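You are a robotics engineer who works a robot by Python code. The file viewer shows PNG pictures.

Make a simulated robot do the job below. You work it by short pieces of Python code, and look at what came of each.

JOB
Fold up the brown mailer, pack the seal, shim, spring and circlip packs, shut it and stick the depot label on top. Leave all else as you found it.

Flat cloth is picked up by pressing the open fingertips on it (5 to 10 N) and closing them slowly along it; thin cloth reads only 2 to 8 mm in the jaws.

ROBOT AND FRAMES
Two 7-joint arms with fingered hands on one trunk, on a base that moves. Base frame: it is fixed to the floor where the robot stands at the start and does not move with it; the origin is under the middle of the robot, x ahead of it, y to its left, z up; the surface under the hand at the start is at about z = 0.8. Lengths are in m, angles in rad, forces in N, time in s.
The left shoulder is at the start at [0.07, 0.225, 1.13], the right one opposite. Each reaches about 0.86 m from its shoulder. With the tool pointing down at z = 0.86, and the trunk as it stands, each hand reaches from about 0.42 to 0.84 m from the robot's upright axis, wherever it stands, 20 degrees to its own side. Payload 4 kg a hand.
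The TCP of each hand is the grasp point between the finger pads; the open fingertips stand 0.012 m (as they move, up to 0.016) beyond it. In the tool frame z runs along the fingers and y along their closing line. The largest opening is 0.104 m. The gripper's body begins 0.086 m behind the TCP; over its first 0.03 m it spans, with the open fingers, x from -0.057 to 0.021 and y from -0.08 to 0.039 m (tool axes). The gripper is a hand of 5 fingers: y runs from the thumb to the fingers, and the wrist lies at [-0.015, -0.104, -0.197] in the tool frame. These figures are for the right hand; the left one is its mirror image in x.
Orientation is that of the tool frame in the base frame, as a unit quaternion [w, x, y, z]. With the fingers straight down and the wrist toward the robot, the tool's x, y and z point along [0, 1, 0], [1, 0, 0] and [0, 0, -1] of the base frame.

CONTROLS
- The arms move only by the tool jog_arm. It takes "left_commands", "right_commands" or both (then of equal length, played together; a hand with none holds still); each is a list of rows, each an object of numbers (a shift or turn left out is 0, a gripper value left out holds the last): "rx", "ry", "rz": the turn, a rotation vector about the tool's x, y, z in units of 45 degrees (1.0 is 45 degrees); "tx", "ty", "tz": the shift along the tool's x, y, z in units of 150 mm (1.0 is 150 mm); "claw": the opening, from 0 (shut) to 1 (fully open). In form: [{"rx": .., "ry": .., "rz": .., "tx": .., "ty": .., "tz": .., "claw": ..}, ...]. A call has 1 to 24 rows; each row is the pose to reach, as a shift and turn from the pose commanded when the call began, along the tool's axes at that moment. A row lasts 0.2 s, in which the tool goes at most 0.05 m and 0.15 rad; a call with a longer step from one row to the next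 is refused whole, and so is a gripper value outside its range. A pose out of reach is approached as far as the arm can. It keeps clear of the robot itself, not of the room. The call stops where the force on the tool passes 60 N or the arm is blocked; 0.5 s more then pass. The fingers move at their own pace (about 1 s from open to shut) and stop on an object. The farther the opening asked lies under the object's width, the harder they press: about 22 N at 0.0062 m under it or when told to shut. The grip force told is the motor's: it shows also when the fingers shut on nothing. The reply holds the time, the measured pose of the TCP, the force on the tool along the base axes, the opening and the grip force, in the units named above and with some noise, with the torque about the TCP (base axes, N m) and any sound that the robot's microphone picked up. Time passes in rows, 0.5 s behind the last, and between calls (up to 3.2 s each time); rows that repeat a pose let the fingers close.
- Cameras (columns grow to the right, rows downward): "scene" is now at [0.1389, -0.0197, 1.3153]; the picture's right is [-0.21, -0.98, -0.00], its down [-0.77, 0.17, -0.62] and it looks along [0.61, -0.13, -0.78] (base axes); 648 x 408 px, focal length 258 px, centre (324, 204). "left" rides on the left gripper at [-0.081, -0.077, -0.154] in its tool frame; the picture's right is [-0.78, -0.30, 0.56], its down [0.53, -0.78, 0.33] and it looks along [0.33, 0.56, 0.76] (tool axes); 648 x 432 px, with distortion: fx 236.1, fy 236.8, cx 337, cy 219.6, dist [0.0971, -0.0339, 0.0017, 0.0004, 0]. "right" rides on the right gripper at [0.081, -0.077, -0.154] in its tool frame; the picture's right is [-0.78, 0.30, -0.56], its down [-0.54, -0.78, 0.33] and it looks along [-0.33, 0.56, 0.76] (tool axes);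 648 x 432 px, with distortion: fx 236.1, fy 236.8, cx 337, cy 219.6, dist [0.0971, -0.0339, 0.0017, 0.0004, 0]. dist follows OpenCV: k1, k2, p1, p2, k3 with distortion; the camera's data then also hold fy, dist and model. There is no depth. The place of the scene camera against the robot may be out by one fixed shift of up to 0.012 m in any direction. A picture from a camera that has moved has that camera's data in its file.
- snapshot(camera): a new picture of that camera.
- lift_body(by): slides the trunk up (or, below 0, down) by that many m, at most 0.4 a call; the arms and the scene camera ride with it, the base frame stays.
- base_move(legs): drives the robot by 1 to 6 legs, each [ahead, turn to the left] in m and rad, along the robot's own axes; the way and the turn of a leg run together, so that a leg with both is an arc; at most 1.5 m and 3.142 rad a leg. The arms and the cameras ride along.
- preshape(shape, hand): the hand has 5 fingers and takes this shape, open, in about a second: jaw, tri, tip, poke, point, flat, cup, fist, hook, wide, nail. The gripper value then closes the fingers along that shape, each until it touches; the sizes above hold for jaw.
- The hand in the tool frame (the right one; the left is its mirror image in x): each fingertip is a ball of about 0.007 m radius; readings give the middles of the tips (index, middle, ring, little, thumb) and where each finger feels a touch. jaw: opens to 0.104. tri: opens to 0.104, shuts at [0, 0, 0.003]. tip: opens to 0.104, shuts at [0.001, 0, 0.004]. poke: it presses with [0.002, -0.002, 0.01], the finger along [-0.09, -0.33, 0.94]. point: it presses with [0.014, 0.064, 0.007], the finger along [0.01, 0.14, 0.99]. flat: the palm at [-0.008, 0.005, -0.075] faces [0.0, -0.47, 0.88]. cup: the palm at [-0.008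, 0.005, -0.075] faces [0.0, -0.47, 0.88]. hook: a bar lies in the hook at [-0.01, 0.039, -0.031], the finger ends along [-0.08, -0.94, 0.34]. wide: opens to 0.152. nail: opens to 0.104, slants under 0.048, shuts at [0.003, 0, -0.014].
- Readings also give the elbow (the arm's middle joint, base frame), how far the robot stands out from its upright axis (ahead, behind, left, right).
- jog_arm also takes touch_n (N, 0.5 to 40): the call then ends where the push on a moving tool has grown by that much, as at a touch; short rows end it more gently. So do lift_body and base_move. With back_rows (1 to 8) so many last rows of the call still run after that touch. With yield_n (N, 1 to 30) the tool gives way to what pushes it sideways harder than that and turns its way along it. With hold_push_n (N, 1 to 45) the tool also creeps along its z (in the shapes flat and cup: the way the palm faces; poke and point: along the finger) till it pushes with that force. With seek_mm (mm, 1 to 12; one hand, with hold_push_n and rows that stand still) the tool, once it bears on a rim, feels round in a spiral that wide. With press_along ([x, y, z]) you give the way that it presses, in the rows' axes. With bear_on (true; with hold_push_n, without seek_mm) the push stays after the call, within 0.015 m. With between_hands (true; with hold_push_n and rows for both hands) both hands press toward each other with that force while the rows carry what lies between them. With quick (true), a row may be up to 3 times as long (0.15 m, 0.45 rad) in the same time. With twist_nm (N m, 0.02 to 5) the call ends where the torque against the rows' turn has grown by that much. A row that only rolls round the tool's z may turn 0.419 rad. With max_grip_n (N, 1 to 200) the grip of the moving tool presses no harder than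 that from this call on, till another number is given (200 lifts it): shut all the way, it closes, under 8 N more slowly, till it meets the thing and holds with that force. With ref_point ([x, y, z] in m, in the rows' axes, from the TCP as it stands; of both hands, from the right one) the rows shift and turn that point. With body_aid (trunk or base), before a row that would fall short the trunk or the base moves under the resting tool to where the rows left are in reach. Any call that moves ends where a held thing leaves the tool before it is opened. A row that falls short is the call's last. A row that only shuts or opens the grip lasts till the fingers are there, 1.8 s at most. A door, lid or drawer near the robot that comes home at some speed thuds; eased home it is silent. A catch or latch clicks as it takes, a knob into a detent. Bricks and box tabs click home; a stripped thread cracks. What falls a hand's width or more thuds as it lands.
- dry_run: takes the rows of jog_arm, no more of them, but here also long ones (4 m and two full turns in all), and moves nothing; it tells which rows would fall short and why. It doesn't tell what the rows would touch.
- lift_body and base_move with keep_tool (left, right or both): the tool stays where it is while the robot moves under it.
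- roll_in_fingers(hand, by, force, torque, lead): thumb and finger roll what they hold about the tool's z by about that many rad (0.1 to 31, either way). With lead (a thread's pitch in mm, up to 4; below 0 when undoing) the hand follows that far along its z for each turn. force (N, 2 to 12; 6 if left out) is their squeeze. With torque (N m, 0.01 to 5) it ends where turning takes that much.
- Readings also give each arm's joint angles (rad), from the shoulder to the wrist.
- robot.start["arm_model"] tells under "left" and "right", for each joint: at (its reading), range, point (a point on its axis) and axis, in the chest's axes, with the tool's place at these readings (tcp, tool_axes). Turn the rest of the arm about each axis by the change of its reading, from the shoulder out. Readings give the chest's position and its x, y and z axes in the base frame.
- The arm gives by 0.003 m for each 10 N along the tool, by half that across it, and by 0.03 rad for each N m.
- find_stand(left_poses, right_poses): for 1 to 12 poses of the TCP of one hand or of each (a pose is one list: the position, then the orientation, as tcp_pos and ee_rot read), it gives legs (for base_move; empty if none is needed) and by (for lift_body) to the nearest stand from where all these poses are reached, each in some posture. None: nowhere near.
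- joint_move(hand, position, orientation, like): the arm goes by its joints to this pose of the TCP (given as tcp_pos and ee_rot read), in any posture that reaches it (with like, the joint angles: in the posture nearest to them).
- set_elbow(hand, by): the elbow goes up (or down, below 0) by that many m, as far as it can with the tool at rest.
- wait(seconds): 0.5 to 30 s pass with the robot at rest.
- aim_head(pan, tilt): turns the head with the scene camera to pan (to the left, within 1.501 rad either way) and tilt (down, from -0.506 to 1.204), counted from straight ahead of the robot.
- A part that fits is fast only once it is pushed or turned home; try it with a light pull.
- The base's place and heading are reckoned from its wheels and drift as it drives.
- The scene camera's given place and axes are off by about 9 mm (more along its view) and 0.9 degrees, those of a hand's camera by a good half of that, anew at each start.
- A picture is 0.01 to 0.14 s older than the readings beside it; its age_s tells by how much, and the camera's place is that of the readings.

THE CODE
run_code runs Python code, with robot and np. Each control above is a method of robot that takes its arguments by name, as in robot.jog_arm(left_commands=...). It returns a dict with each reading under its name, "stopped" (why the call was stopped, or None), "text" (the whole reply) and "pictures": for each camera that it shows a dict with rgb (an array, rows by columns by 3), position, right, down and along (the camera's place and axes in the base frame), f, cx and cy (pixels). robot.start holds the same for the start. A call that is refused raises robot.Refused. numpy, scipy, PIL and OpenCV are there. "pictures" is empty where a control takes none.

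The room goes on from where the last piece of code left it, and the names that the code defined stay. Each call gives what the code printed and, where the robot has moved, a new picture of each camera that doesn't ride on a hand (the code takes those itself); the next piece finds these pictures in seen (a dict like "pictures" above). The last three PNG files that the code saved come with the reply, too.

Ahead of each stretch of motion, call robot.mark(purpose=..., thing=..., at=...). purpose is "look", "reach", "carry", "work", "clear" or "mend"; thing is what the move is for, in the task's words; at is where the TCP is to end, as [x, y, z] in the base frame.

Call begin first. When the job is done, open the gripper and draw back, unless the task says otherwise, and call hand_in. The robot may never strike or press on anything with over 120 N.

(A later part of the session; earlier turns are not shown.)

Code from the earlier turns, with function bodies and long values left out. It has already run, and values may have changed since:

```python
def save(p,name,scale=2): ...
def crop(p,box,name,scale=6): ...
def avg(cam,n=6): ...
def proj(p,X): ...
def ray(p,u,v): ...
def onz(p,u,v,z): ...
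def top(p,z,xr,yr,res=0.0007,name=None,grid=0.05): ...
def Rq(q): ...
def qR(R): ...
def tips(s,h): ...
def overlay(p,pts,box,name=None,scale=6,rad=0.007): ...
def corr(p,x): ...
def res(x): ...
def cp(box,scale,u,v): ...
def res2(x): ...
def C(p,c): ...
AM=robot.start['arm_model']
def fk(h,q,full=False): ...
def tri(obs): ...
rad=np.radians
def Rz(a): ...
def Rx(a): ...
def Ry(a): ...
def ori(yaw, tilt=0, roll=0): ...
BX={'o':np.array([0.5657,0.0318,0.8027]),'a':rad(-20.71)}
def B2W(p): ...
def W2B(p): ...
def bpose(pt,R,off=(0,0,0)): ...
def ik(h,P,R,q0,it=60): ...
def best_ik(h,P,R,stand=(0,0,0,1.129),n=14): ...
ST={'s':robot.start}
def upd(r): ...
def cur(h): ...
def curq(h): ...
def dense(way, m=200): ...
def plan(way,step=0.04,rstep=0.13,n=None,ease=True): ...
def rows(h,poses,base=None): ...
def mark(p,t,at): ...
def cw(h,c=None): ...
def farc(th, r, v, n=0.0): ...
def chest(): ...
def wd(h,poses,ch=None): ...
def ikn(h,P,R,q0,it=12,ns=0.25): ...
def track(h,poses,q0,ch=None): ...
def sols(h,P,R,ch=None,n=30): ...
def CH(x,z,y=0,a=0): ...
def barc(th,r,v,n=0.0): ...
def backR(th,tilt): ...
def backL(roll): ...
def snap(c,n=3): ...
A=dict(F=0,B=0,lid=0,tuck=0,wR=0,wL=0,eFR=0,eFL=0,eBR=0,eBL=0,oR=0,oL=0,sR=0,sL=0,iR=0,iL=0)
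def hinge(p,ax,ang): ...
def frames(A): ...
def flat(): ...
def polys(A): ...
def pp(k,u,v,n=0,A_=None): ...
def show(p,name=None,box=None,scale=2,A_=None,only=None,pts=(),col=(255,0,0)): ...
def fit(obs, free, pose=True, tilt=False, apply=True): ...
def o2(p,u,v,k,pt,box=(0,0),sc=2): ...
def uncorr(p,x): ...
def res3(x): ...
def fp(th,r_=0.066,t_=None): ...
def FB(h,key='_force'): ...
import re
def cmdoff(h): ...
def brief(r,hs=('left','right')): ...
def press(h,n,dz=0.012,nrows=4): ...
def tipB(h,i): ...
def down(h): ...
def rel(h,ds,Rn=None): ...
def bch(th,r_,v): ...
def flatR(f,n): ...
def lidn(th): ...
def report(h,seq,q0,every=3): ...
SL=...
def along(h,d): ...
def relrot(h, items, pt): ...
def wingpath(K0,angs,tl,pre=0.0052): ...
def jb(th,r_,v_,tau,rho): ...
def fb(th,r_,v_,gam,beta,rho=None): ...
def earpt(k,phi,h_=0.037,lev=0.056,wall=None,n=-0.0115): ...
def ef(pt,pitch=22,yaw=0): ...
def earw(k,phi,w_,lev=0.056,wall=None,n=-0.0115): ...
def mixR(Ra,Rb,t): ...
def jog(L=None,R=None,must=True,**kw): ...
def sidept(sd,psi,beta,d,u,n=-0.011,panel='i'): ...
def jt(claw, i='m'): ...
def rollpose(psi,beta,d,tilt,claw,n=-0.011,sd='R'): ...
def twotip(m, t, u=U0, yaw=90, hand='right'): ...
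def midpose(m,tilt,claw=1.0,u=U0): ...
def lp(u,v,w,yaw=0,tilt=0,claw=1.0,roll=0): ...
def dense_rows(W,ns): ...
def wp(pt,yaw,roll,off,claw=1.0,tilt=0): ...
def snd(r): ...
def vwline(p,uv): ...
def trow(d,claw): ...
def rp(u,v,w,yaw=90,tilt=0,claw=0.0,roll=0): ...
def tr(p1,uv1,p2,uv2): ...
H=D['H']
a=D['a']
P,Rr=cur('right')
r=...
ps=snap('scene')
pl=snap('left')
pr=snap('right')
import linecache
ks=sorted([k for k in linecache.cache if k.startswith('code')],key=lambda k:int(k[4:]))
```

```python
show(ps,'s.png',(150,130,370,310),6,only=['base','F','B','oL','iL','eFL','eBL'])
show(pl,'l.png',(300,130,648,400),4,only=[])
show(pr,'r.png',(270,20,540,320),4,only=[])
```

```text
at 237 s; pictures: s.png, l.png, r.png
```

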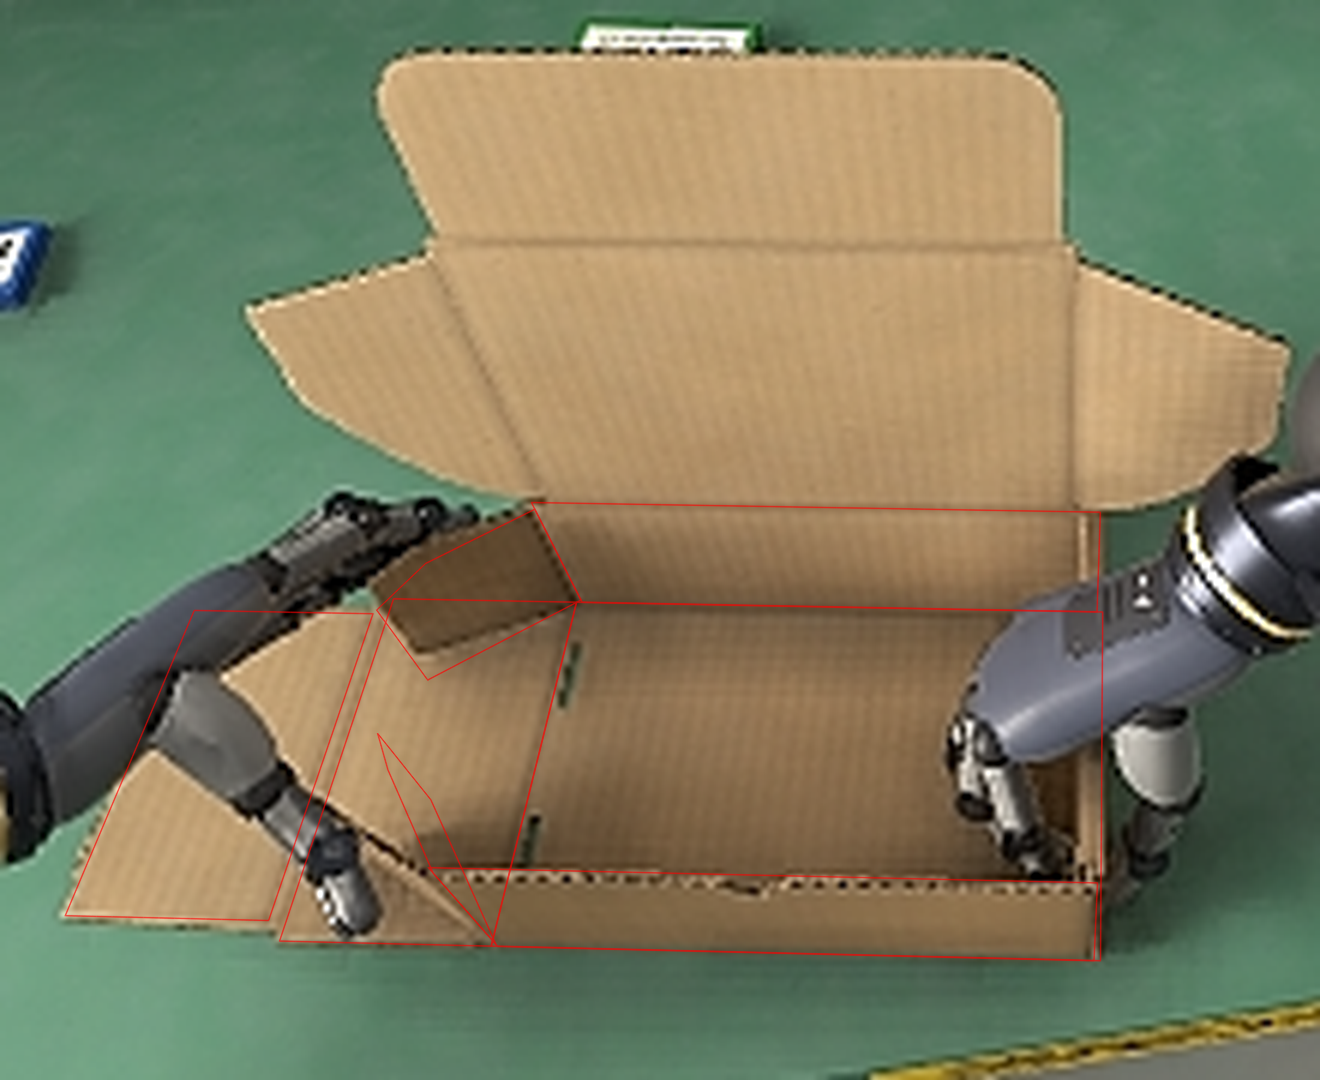

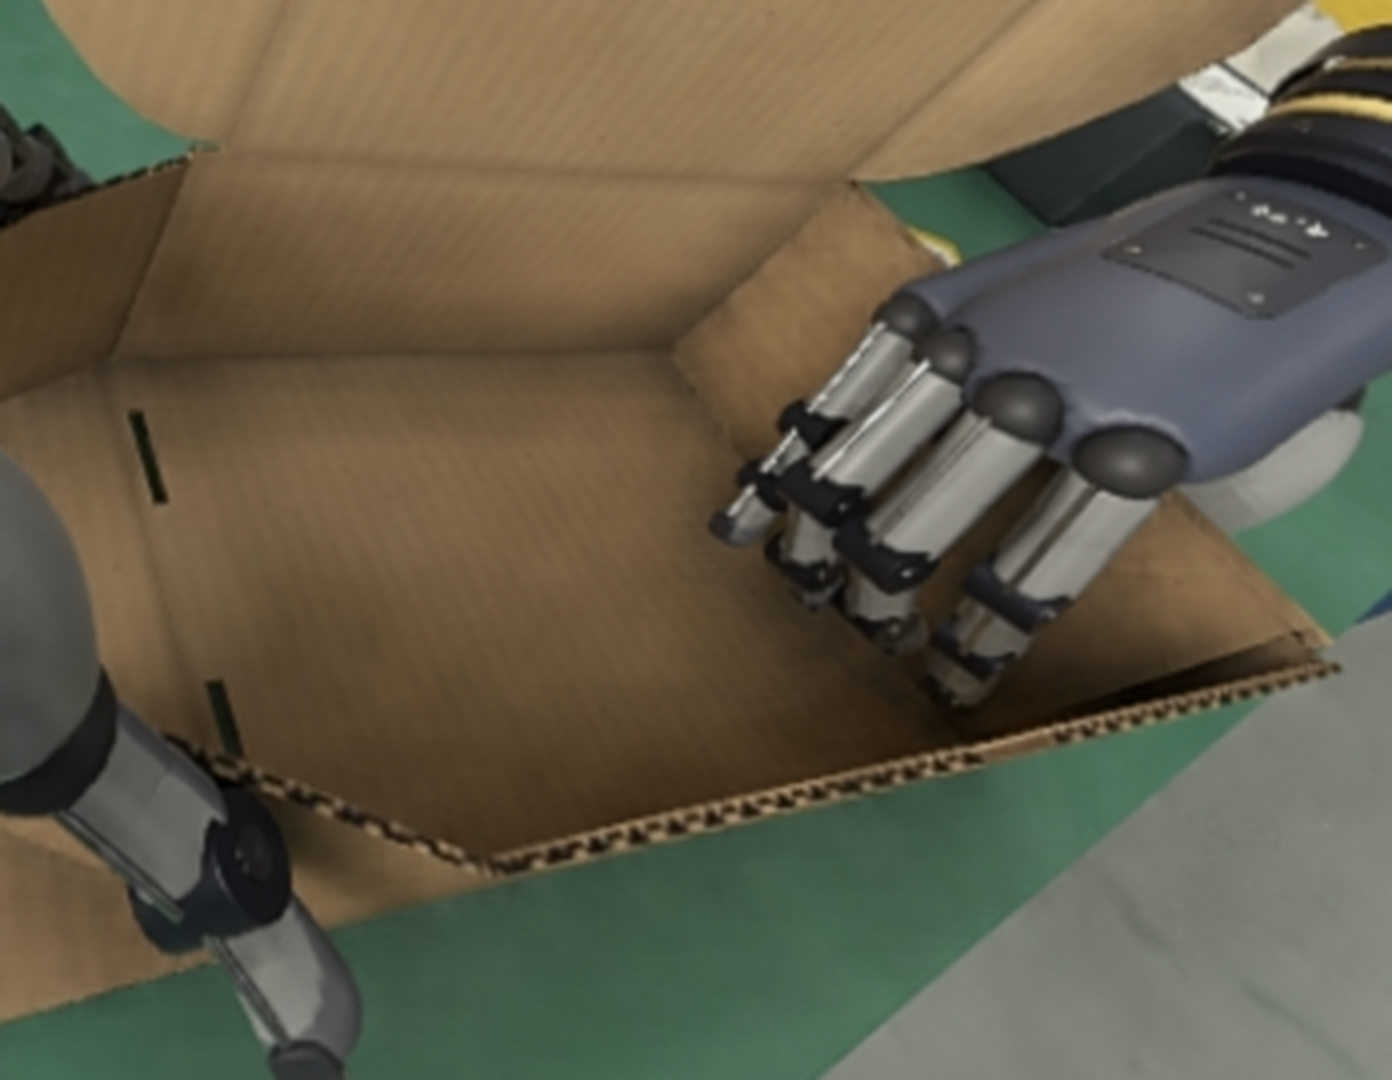

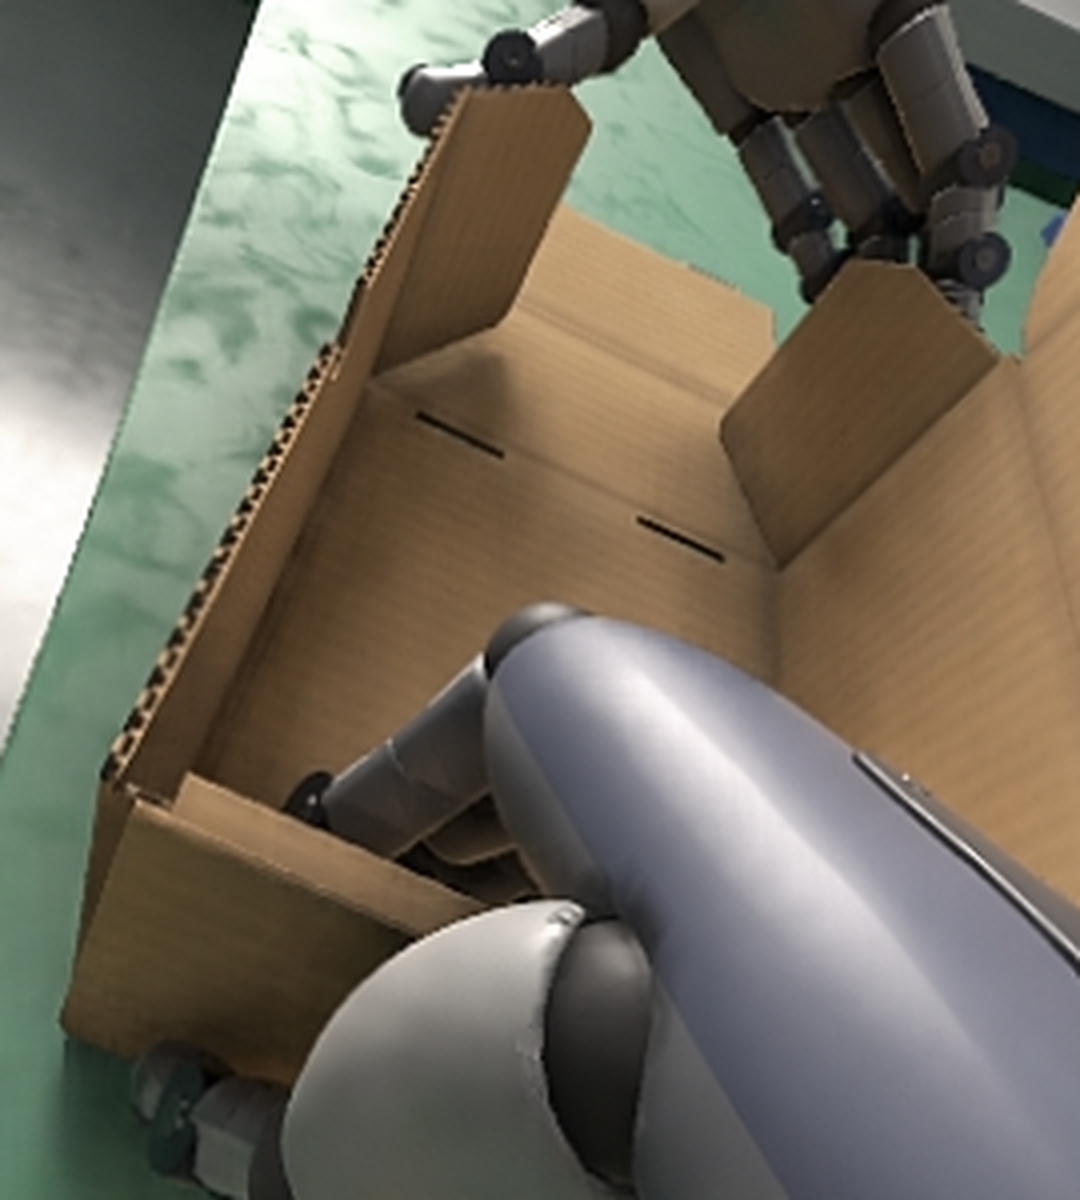

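```python
bs=(150,130);bl_=(300,130);br=(270,20)
obs=[o2(ps,578,644,'base',SL['LB1'],bs,6),o2(ps,563,708,'base',SL['LB2'],bs,6),o2(ps,535,817,'base',SL['LF1'],bs,6),
 o2(pl,136,411,'base',SL['LB1'],bl_,4),o2(pl,161,502,'base',SL['LB2'],bl_,4),o2(pl,216,682,'base',SL['LF1'],bl_,4),
 o2(pr,418,413,'base',SL['LF2'],br,4),o2(pr,503,456,'base',SL['LF1'],br,4),o2(pr,639,519,'base',SL['LB2'],br,4),o2(pr,723,560,'base',SL['LB1'],br,4),
 o2(ps,1098,955,'base',(-0.080,-0.120,-0.002),bs,6),o2(pr,62,1026,'base',(-0.080,-0.120,-0.002),br,4),
 o2(pl,495,868,'F',(-a-H,0.1155,-0.0015),bl_,4),o2(pl,1338,668,'F',(-a-H,-0.1155,-0.0015),bl_,4),o2(pr,106,775,'F',(-a-H,-0.1155,-0.0015),br,4),o2(pr,464,93,'F',(-a-H,0.1155,-0.0015),br,4),
 o2(ps,533,507,'B',(a+0.076,0.1155),bs,6),o2(pl,190,157,'B',(a+0.076,0.1155),bl_,4),o2(pr,999,358,'B',(a+0.076,0.1155),br,4)]
fit(obs,['F','B']); A.update(oR=90,sR=90,iR=90); print(BX)
print(W2B(cur('left')[0]))
key=[cw('left',0.97),lp(-0.004,0.143,0.052,3,0,0.57,-43),lp(-0.002,0.131,0.050,0,0,0.31,-30),lp(-0.002,0.102,0.048,0,0,0.27,-18),lp(-0.002,0.081,0.046,0,0,0.38,-8),lp(-0.002,0.072,0.045,0,0,0.50,-4)]
s=dense_rows(key,[3,3,3,3,2]); s+=[s[-1]]
T=report('left',s,ST['s']['left_joint angles'])
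print(jog(L=s,dry=True)['text'][:100])
mark('work','mailer left ears: fold both in',s[-1][0])
r=jog(L=s,max_grip_n=12,must=False); snd(r)
print(W2B(tips(ST['s'],'left')).round(4),ST['s']['left_fingertips'],FB('right'))
A.update(eFL=155,eBL=155)
ps=snap('scene');pl=snap('left');pr=snap('right')
show(ps,'s.png',(150,130,370,310),6,only=['base','F','B','eFL','eBL'])
show(pl,'l.png',None,2,only=['eFL','eBL'])
show(pr,'r.png',(270,20,540,320),4,only=['eFL','eBL'])
```

```text
shift [0.0005 0.0017 0.    ] yaw,pitch,roll [0.2 0.  0. ] {'F': np.float64(87.6), 'B': np.float64(91.2)} res [-0.5  0.2 -0.5  0.1 -0.2  0.2 -1.1 -1.3 -0.7 -1.2 -1.4 -1.2 -0.6  0.6 -0.6  0.1 -0.5  0.3 -0.5 -0.2  0.5  1.9 -6.3  0.8 -0.8 -0.3 -0.8 -0.8 -3.9
  0.9 -1.4 -2.1 -0.5  0.1 -2.5 -0.2 -1.3  4.2]
{'o': array([0.5476, 0.0136, 0.8033]), 'a': np.float64(-0.2384906512862083)}
[-0.0094  0.1347  0.0561]
0 [ 0.08  0.85 -0.44  1.89  1.42 -0.67  0.32] err 0.000 m 0.62 [0.23 0.47 1.  ] 0.41
3 [ 0.16  0.87 -0.52  1.96  1.14 -0.74  0.52] err 0.000 m 0.55 [0.24 0.47 1.01] 0.39
6 [ 0.25  0.81 -0.62  2.05  0.81 -0.93  0.69] err 0.000 m 0.46 [0.26 0.46 1.  ] 0.37
9 [ 0.34  0.71 -0.75  2.13  0.51 -1.16  0.81] err 0.000 m 0.39 [0.29 0.43 0.98] 0.35
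12 [ 0.42  0.62 -0.89  2.15  0.34 -1.34  0.86] err 0.000 m 0.37 [0.32 0.41 0.97] 0.34
14 [ 0.45  0.61 -0.94  2.14  0.3  -1.37  0.89] err 0.000 m 0.37 [0.32 0.4  0.97] 0.34
15 rows: every row is in reach
every row is in reach
left fingertips at the last pose, as now bent (base frame): [[0.642, 0.061, 0.
t 240.9 stopped: 
  left W [0.5642 0.0842 0.8458] B [-0.0005  0.0725  0.0425] FB [-0.7  0.  -0.2] w 0.0765 q [ 0.36  0.54 -0.82  2.13  0.26 -1.4   0.78] elb [0.31 0.38 0.95]
  * left_touch [None, [0.0069, 0.0642, -0.0336], None, None, [-0.004, -0.0529, -0.017]]
  * right_still pressing with 44
  * right_touch [[0.0061, -0.0031, 0.0035], None, [-0.0312, 0.0149, 0.0052], None, [0.0032, -0.0122, 0.0018]]
SOUND: []
[[ 0.0436  0.0664  0.0378]
 [ 0.0431  0.0835  0.0382]
 [ 0.045   0.0996  0.0407]
 [ 0.0454  0.1164  0.0538]
 [-0.0422  0.0717  0.0386]] [[-0.006, 0.0441, 0.0052], [0.011, 0.0437, 0.0037], [0.0269, 0.0457, 0.0001], [0.0428, 0.0462, -0.0141], [-0.0003, -0.0417, 0.0038]] [-1.5895 -5.7379 42.1   ]
at 241 s; pictures: scene, s.png, l.png, r.png
```

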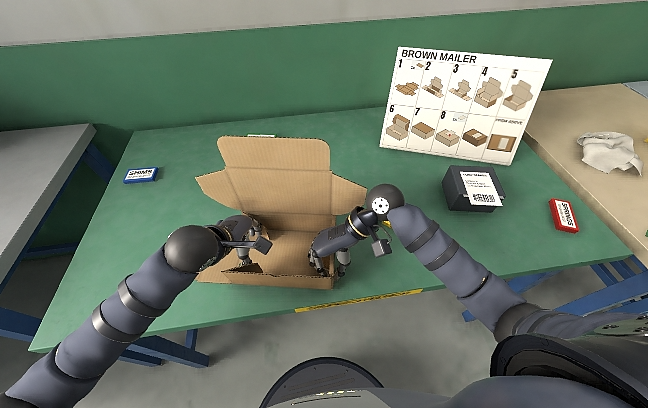

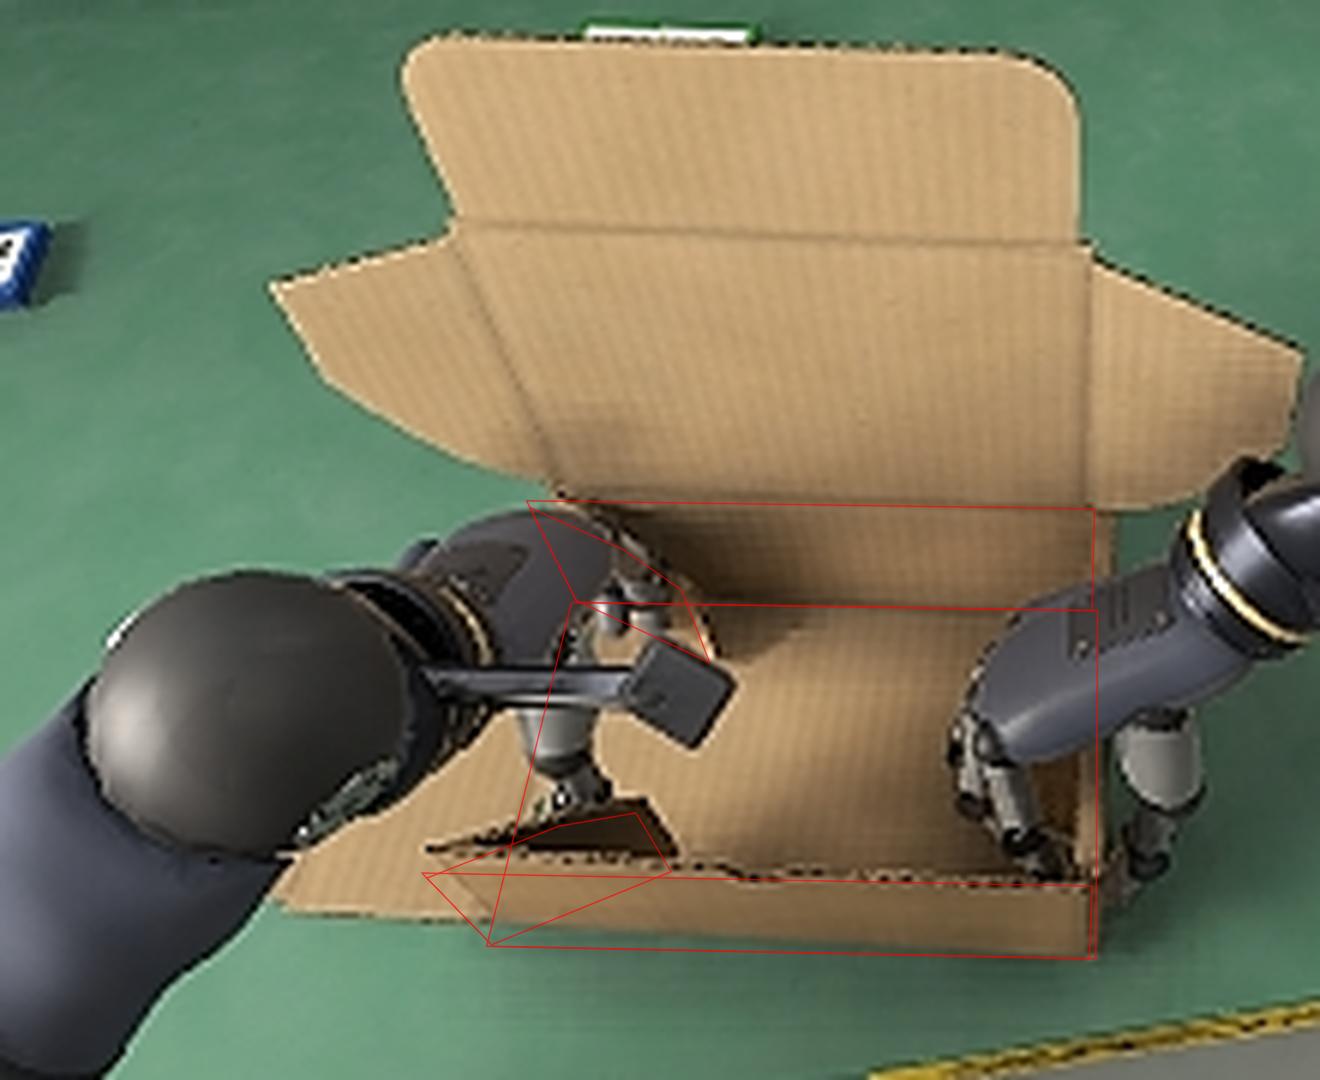

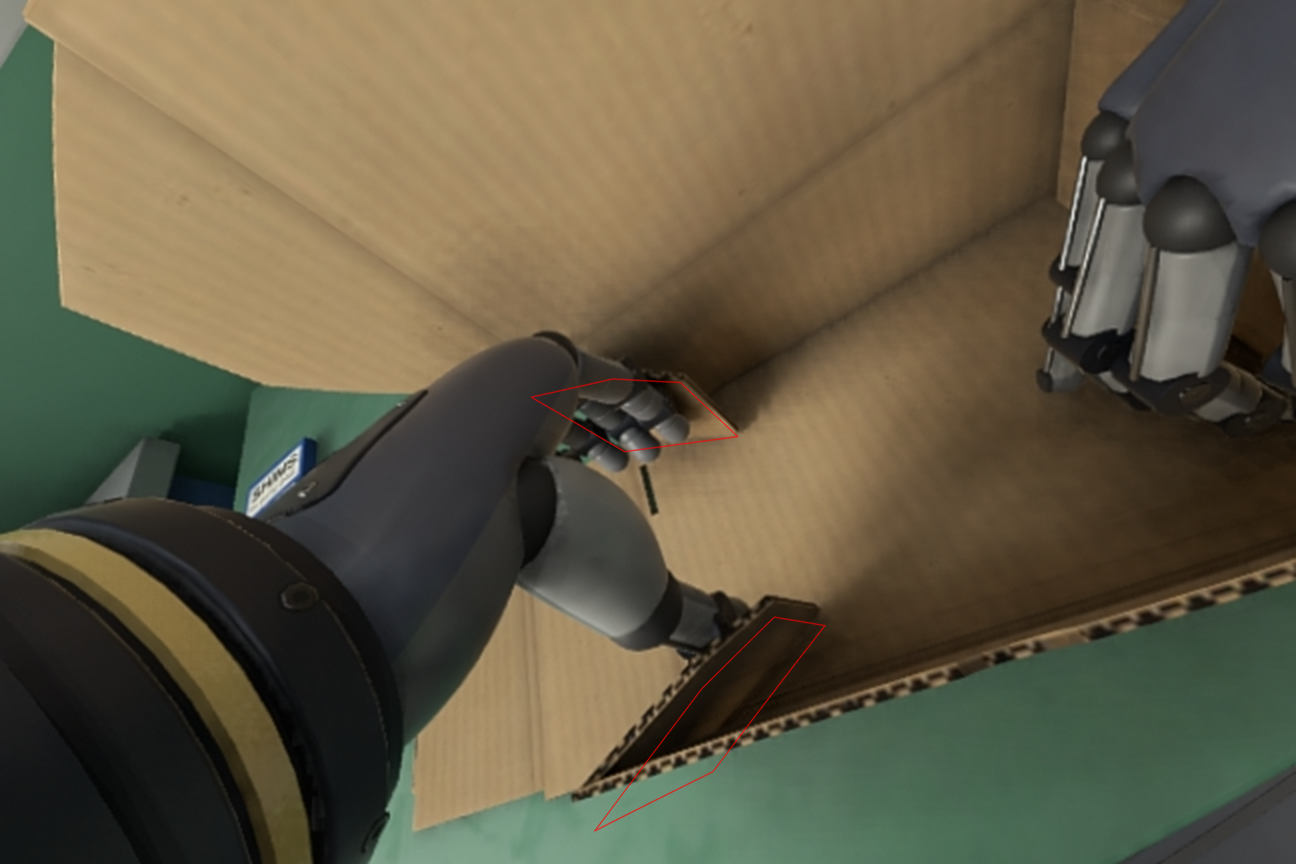

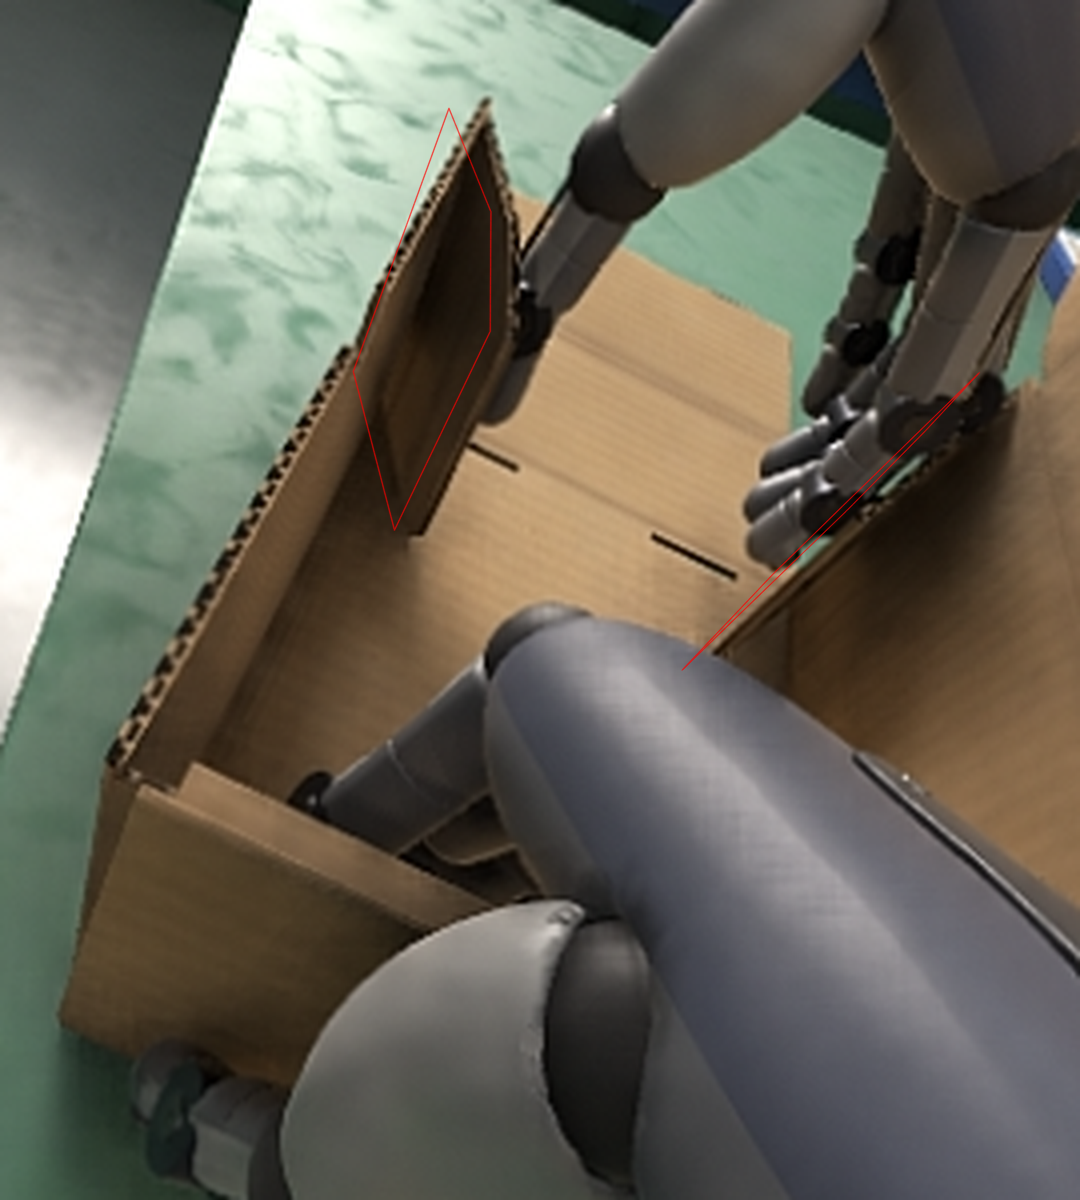

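```python
k=lp(-0.001,0.070,0.045,0,0,0.66,-4)
s=dense_rows([cw('left',0.5),k],[2])+[k]
mark('work','mailer left ears: crease them',k[0])
r=jog(L=s,must=False); snd(r)
print(W2B(tips(ST['s'],'left')).round(4),ST['s']['left_fingertips'],FB('right'),ST['s']['left_grasp_force'])
A.update(eFL=165,eBL=165)
ps=snap('scene');pl=snap('left');pr=snap('right')
show(ps,'s.png',(150,130,370,310),6,only=[])
show(pl,'l.png',None,2,only=[])
show(pr,'r.png',(270,20,540,320),4,only=[])
```

```text
t 242.1 stopped: 
  left W [0.5649 0.082  0.8481] B [0.0007 0.0705 0.0448] FB [ 1.5  1.2 -1.9] w 0.0979 q [ 0.36  0.54 -0.82  2.14  0.27 -1.41  0.77] elb [0.31 0.38 0.95]
  * left_touch [None, [0.009, 0.0728, -0.013], None, None, [-0.0037, -0.0654, 0.0069]]
  * right_still pressing with 44
  * right_touch [[0.0058, -0.0032, 0.0029], None, [-0.0295, 0.0145, 0.0061], None, [0.0032, -0.0119, 0.0021]]
SOUND: []
[[ 0.0542  0.0642  0.0408]
 [ 0.0589  0.081   0.0407]
 [ 0.0589  0.097   0.0425]
 [ 0.0565  0.1142  0.0596]
 [-0.0575  0.0701  0.0424]] [[-0.006, 0.0536, 0.0044], [0.0108, 0.0582, 0.0034], [0.0267, 0.0582, 0.0005], [0.0426, 0.0558, -0.0178], [-0.0003, -0.0582, 0.0024]] [-1.7156 -6.489  42.8   ] 0.0
at 242 s; pictures: scene, s.png, l.png, r.png
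```

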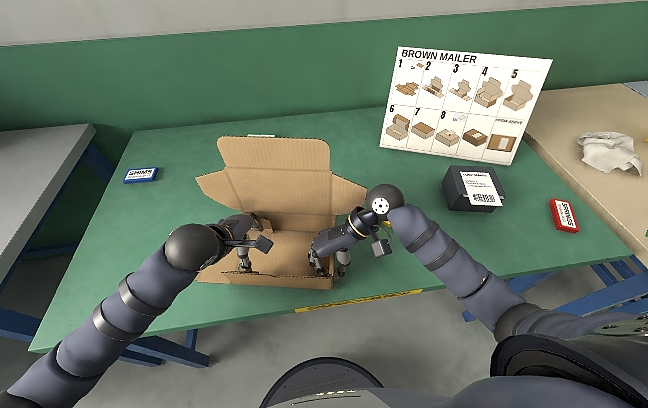

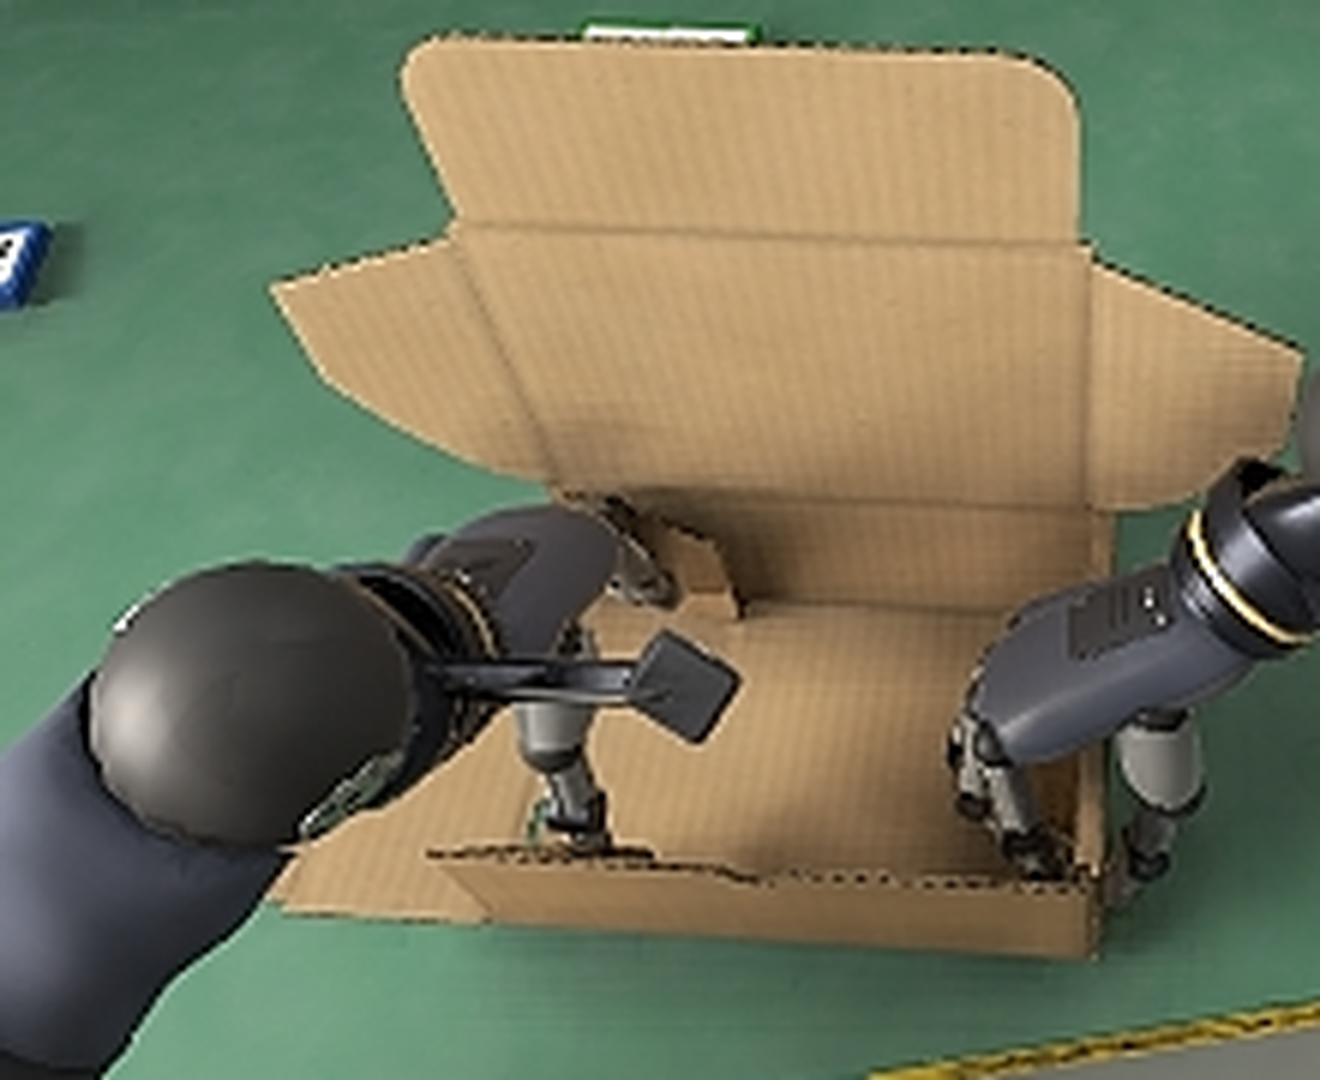

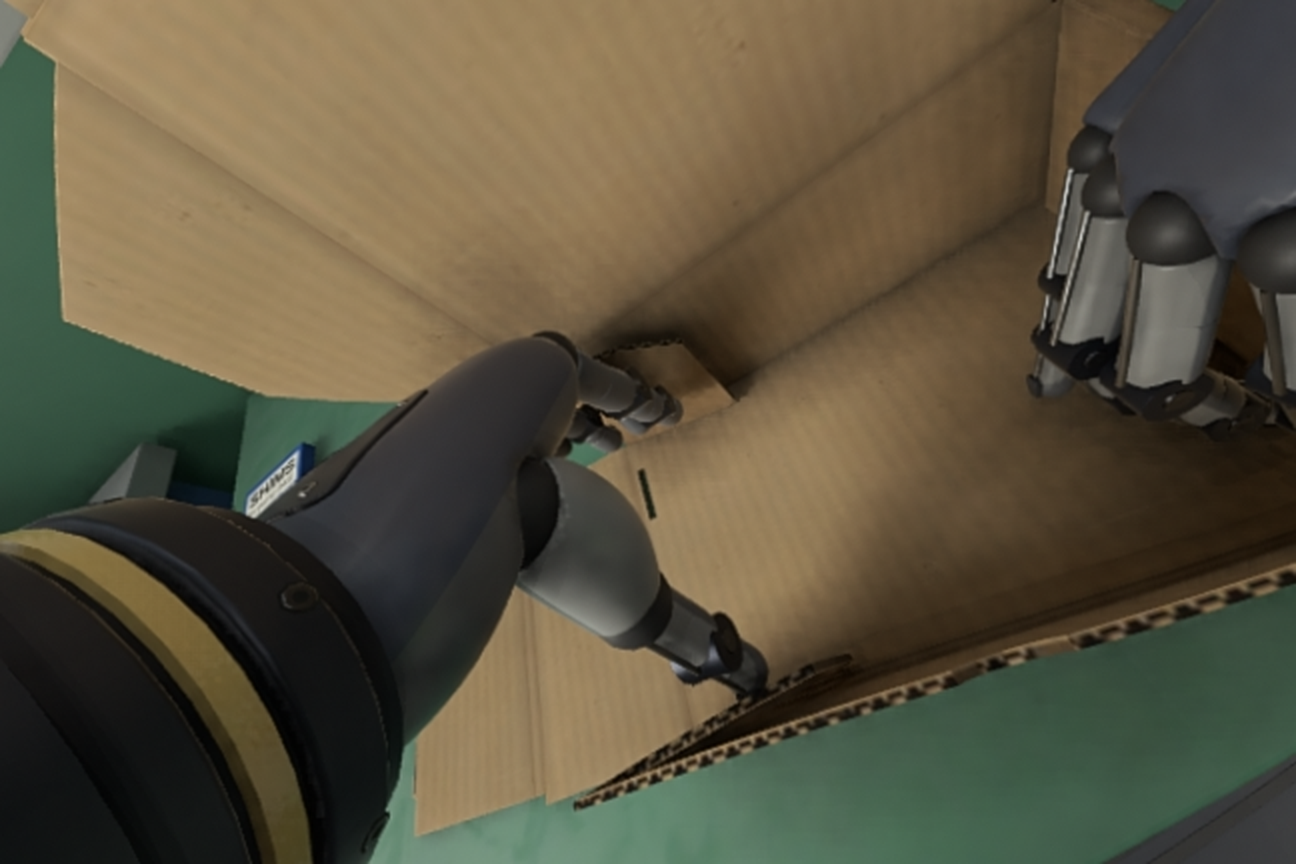

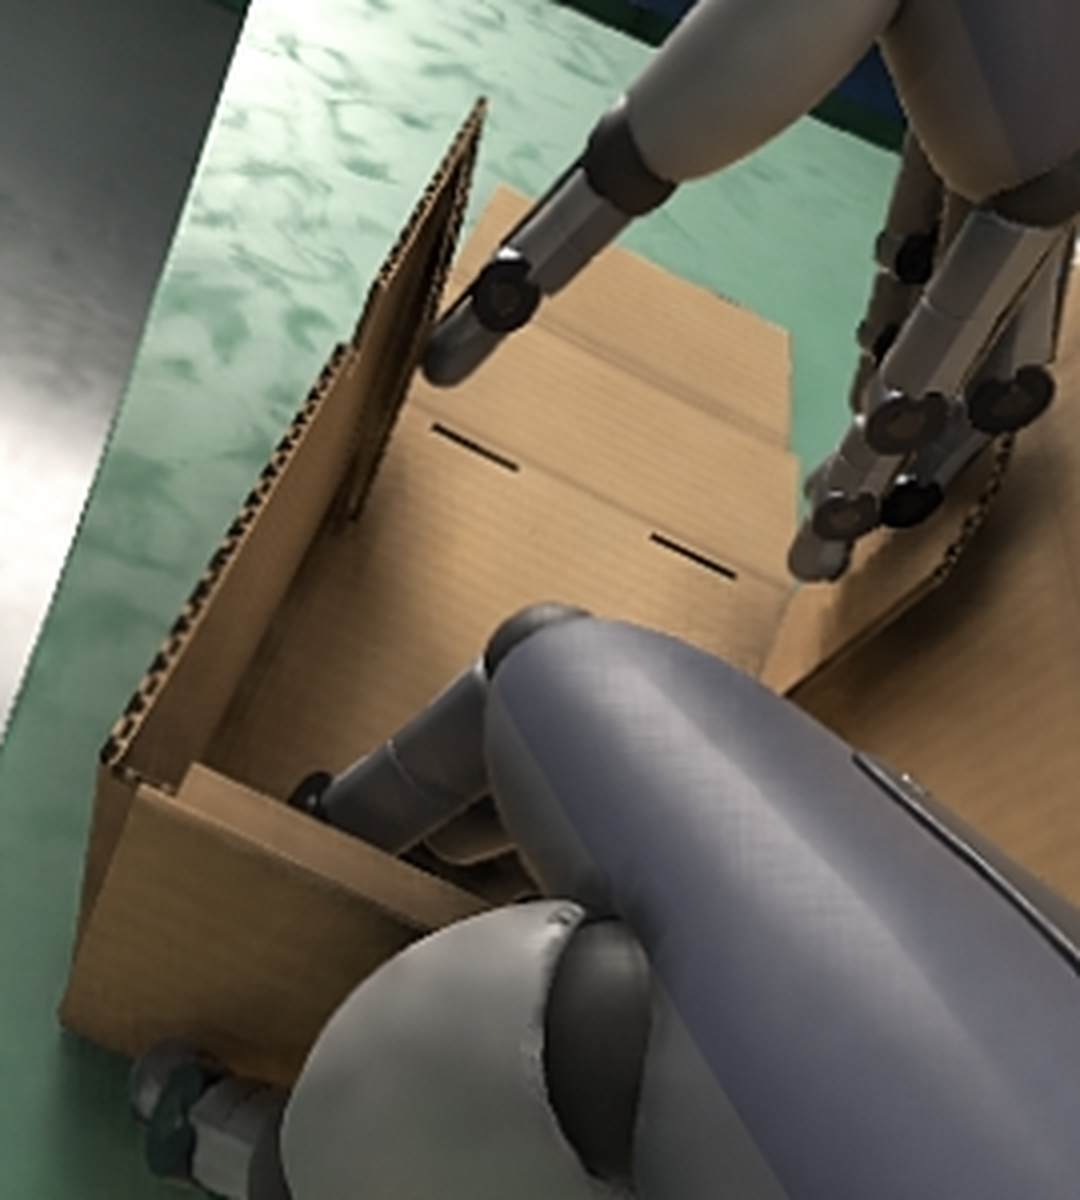

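```python
print(np.round(AM['left']['range'],2))
BX0={'o':BX['o'].copy(),'a':BX['a']}
piv=B2W((-0.02,-0.115,0))
def setBX(da,shift=(0,0,0)):
    BX['a']=BX0['a']+rad(da); BX['o']=piv+Rz(rad(da))@(BX0['o']-piv)+np.array(shift)
q0=ST['s']['left_joint angles']
for da in (0,14,24):
    setBX(da); print('--- heading',round(np.degrees(BX['a'])))
    key=[cw('left',0.5),lp(0,0.15,0.05,-10,0,0.05,-10),lp(-0.02,0.31,0.02,-50,35,0),lp(-0.02,0.27,0.09,-60,38,0),lp(-0.01,0.18,0.14,-75,40,0),lp(0,0.115,0.085,-90,45,0.7),lp(0,0.10,0.08,-90,42,0.7),lp(0,0.10,0.06,-90,22,0.55),lp(0,0.11,0.045,-90,5,0.3),lp(-0.05,0.115,0.036,-90,0,0,-22),lp(-0.05,0.11,0.012,-90,0,0,-22)]
    s=dense_rows(key,[6]*10)
    T=track('left',s,q0); w_=wd('left',s)
    for i in range(5,60,6): print(i//6+1,np.round(T[i][0],2),'err %.3f m %.2f'%(T[i][1],T[i][2]),np.round(T[i][3],2),w_[i])
setBX(0)
```

```text
[[-1.15  2.97]
 [-0.4   2.57]
 [-2.57  2.57]
 [ 0.03  2.51]
 [-2.86  2.86]
 [-2.01  2.01]
 [-3.    3.  ]]
--- heading -14
1 [ 0.41  0.87 -0.75  2.06  0.76 -1.04  0.53] err 0.000 m 0.45 [0.29 0.47 1.02] 0.36
2 [ 0.12  0.93 -0.32  1.33  2.33 -1.06 -1.72] err 0.000 m 0.53 [0.23 0.49 1.02] 0.53
3 [ 0.15  0.89 -0.19  1.48  2.21 -1.23 -1.54] err 0.000 m 0.65 [0.24 0.48 1.01] 0.5
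4 [ 0.34  0.79 -0.32  1.58  2.15 -1.35 -1.39] err 0.000 m 0.66 [0.29 0.46 1.  ] 0.48
5 [ 0.5   0.59 -0.54  1.3   2.16 -1.53 -1.61] err 0.000 m 0.48 [0.34 0.4  0.98] 0.53
6 [ 0.52  0.61 -0.63  1.35  2.15 -1.45 -1.59] err 0.000 m 0.56 [0.34 0.41 0.99] 0.52
7 [ 0.63  0.7  -0.82  1.53  1.91 -1.3  -1.39] err 0.000 m 0.71 [0.36 0.43 1.02] 0.49
8 [ 0.78  0.73 -1.02  1.64  1.68 -1.24 -1.18] err 0.000 m 0.77 [0.38 0.43 1.05] 0.47
9 [ 0.91  0.68 -1.22  1.52  1.82 -1.44 -1.  ] err 0.000 m 0.57 [0.4  0.42 1.06] 0.49
10 [ 0.93  0.67 -1.32  1.47  1.85 -1.36 -1.05] err 0.000 m 0.65 [0.41 0.42 1.06] 0.5
--- heading 0
1 [ 0.17  0.94 -0.68  2.31  0.44 -1.14  0.93] err 0.000 m 0.20 [0.24 0.49 1.02] 0.29
2 [-0.59  1.28 -0.18  1.74 -0.01  0.63  0.82] err 0.000 m 0.56 [0.15 0.54 1.13] 0.44
3 [-0.65  1.51 -0.13  1.89  0.18  0.69  0.75] err 0.000 m 0.50 [0.19 0.56 1.19] 0.41
4 [ 0.05  1.32 -0.53  1.98 -0.43  0.73  1.35] err 0.000 m 0.53 [0.21 0.54 1.13] 0.38
5 [ 0.33  0.96 -0.76  1.7  -0.65  1.01  1.38] err 0.000 m 0.82 [0.27 0.49 1.04] 0.45
6 [ 0.39  0.96 -0.84  1.73 -0.7   0.94  1.43] err 0.000 m 0.78 [0.28 0.49 1.04] 0.44
7 [ 0.64  1.02 -1.09  1.87 -1.11  0.79  1.86] err 0.000 m 0.64 [0.31 0.5  1.07] 0.41
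8 [ 0.84  0.98 -1.27  1.95 -1.51  0.86  2.28] err 0.000 m 0.56 [0.34 0.49 1.09] 0.39
9 [ 0.9   0.91 -1.36  1.83 -1.31  1.1   2.39] err 0.000 m 0.62 [0.36 0.47 1.09] 0.42
10 [ 0.91  0.88 -1.43  1.78 -1.31  1.05  2.35] err 0.000 m 0.66 [0.37 0.47 1.08] 0.43
--- heading 10
1 [ 0.01  0.93 -0.69  2.46  0.19 -1.28  1.16] err 0.000 m 0.05 [0.21 0.48 1.01] 0.25
2 [-1.14  1.18  0.48  2.1  -2.57 -0.54  2.99] err 0.267 m 0.01 [0.09 0.54 1.16] 0.39
3 [-1.14  0.84  0.85  2.43 -2.85 -0.63  2.99] err 0.462 m 0.01 [0.   0.48 1.12] 0.35
4 [-1.14  0.68  1.18  2.5  -2.85 -0.6   2.99] err 0.593 m 0.01 [-0.03  0.45  1.11] 0.32
5 [-1.14  2.54  0.03  1.96 -1.93 -1.21  2.99] err 0.109 m 0.01 [0.44 0.41 1.32] 0.4
6 [-1.14  2.56  0.06  1.99 -1.87 -1.13  2.99] err 0.103 m 0.01 [0.45 0.41 1.32] 0.39
7 [-1.14  2.56  0.16  2.09 -1.75 -0.65  2.98] err 0.044 m 0.01 [0.45 0.41 1.32] 0.36
8 [-1.14  2.51  0.33  2.15 -1.4  -0.18  2.71] err 0.035 m 0.01 [0.44 0.41 1.32] 0.34
9 [-1.14  2.56  0.08  2.11 -1.85 -0.47  2.99] err 0.153 m 0.01 [0.45 0.41 1.32] 0.37
10 [-1.14  2.56  0.11  2.06 -1.84 -0.45  2.99] err 0.177 m 0.01 [0.45 0.41 1.32] 0.39
at 242 s; pictures: none, as the robot has not moved
```

```python
def wsep(c): return 0.0145+0.150*c
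def wclaw(sep): return float(np.clip((sep-0.0145)/0.150,0,1))
def IXL(c): return np.array([-0.006,wsep(c)/2,0.004])
def lix(pt,R,c): P,Rw=bpose(pt,R,IXL(c)); return (P,Rw,c)
key=[cw('left',0.66),lp(0.001,0.080,0.046,0,0,0.40,-6),lp(0.001,0.103,0.048,0,0,0.24,-12),lp(0.0,0.135,0.054,0,0,0.2,-22)]
pre=lix((0.02,0.315,0.040),ori(0,0,-52),0.45)
s=dense_rows(key,[3,2,2])+plan([key[-1],lp(-0.008,0.22,0.072,0,0,0.3,-38),lp(-0.018,0.295,0.066,0,0,0.42,-50),pre],step=0.04,ease=False)
print(len(s)); T=report('left',s,ST['s']['left_joint angles'])
mark('reach','mailer left side panel, free edge',pre[0])
r=jog(L=s,must=False); snd(r)
print(W2B(tips(ST['s'],'left')).round(4),FB('right'))
A.update(eFL=85,eBL=85)
ps=snap('scene');pl=snap('left');pr=snap('right')
show(ps,'s.png',(110,130,370,310),5,only=['base','F','B','eFL','eBL','iL'])
show(pl,'l.png',None,2,only=[])
show(pr,'r.png',(270,20,540,320),4,only=[])
```

```text
13
0 [ 0.37  0.56 -0.82  2.13  0.29 -1.38  0.78] err 0.000 m 0.38 [0.31 0.39 0.96] 0.35
3 [ 0.37  0.66 -0.8   2.13  0.42 -1.27  0.81] err 0.000 m 0.38 [0.3  0.42 0.97] 0.35
6 [ 0.32  0.87 -0.68  2.06  0.78 -0.95  0.73] err 0.000 m 0.45 [0.27 0.47 1.01] 0.36
9 [ 0.24  1.12 -0.56  1.79  1.74 -0.67  0.08] err 0.000 m 0.72 [0.24 0.52 1.08] 0.43
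12 [ 0.19  0.99 -0.38  1.32  2.15 -1.   -0.42] err 0.000 m 0.71 [0.24 0.5  1.04] 0.53
t 244.5 stopped: stopped in row 8 (left hand): the held thing left the tool; the commanded pose is now the 
  left W [0.5767 0.1362 0.8582] B [-0.0007  0.126   0.0549] FB [ 0.2 -0.3  0. ] w 0.0363 q [ 0.28  0.78 -0.61  2.09  0.72 -1.07  0.69] elb [0.27 0.45 0.99]
  * right_still pressing with 44
  * right_touch [[0.0062, -0.0026, 0.0029], None, [-0.0304, 0.0151, 0.0058], None, [0.0033, -0.0119, 0.0016]]
SOUND: []
[[ 0.0238  0.118   0.0531]
 [ 0.0255  0.1352  0.048 ]
 [ 0.0258  0.151   0.046 ]
 [ 0.0279  0.1698  0.0521]
 [-0.0262  0.1257  0.0528]] [-0.7832 -4.8215 40.8   ]
at 245 s; pictures: scene, s.png, l.png, r.png
```

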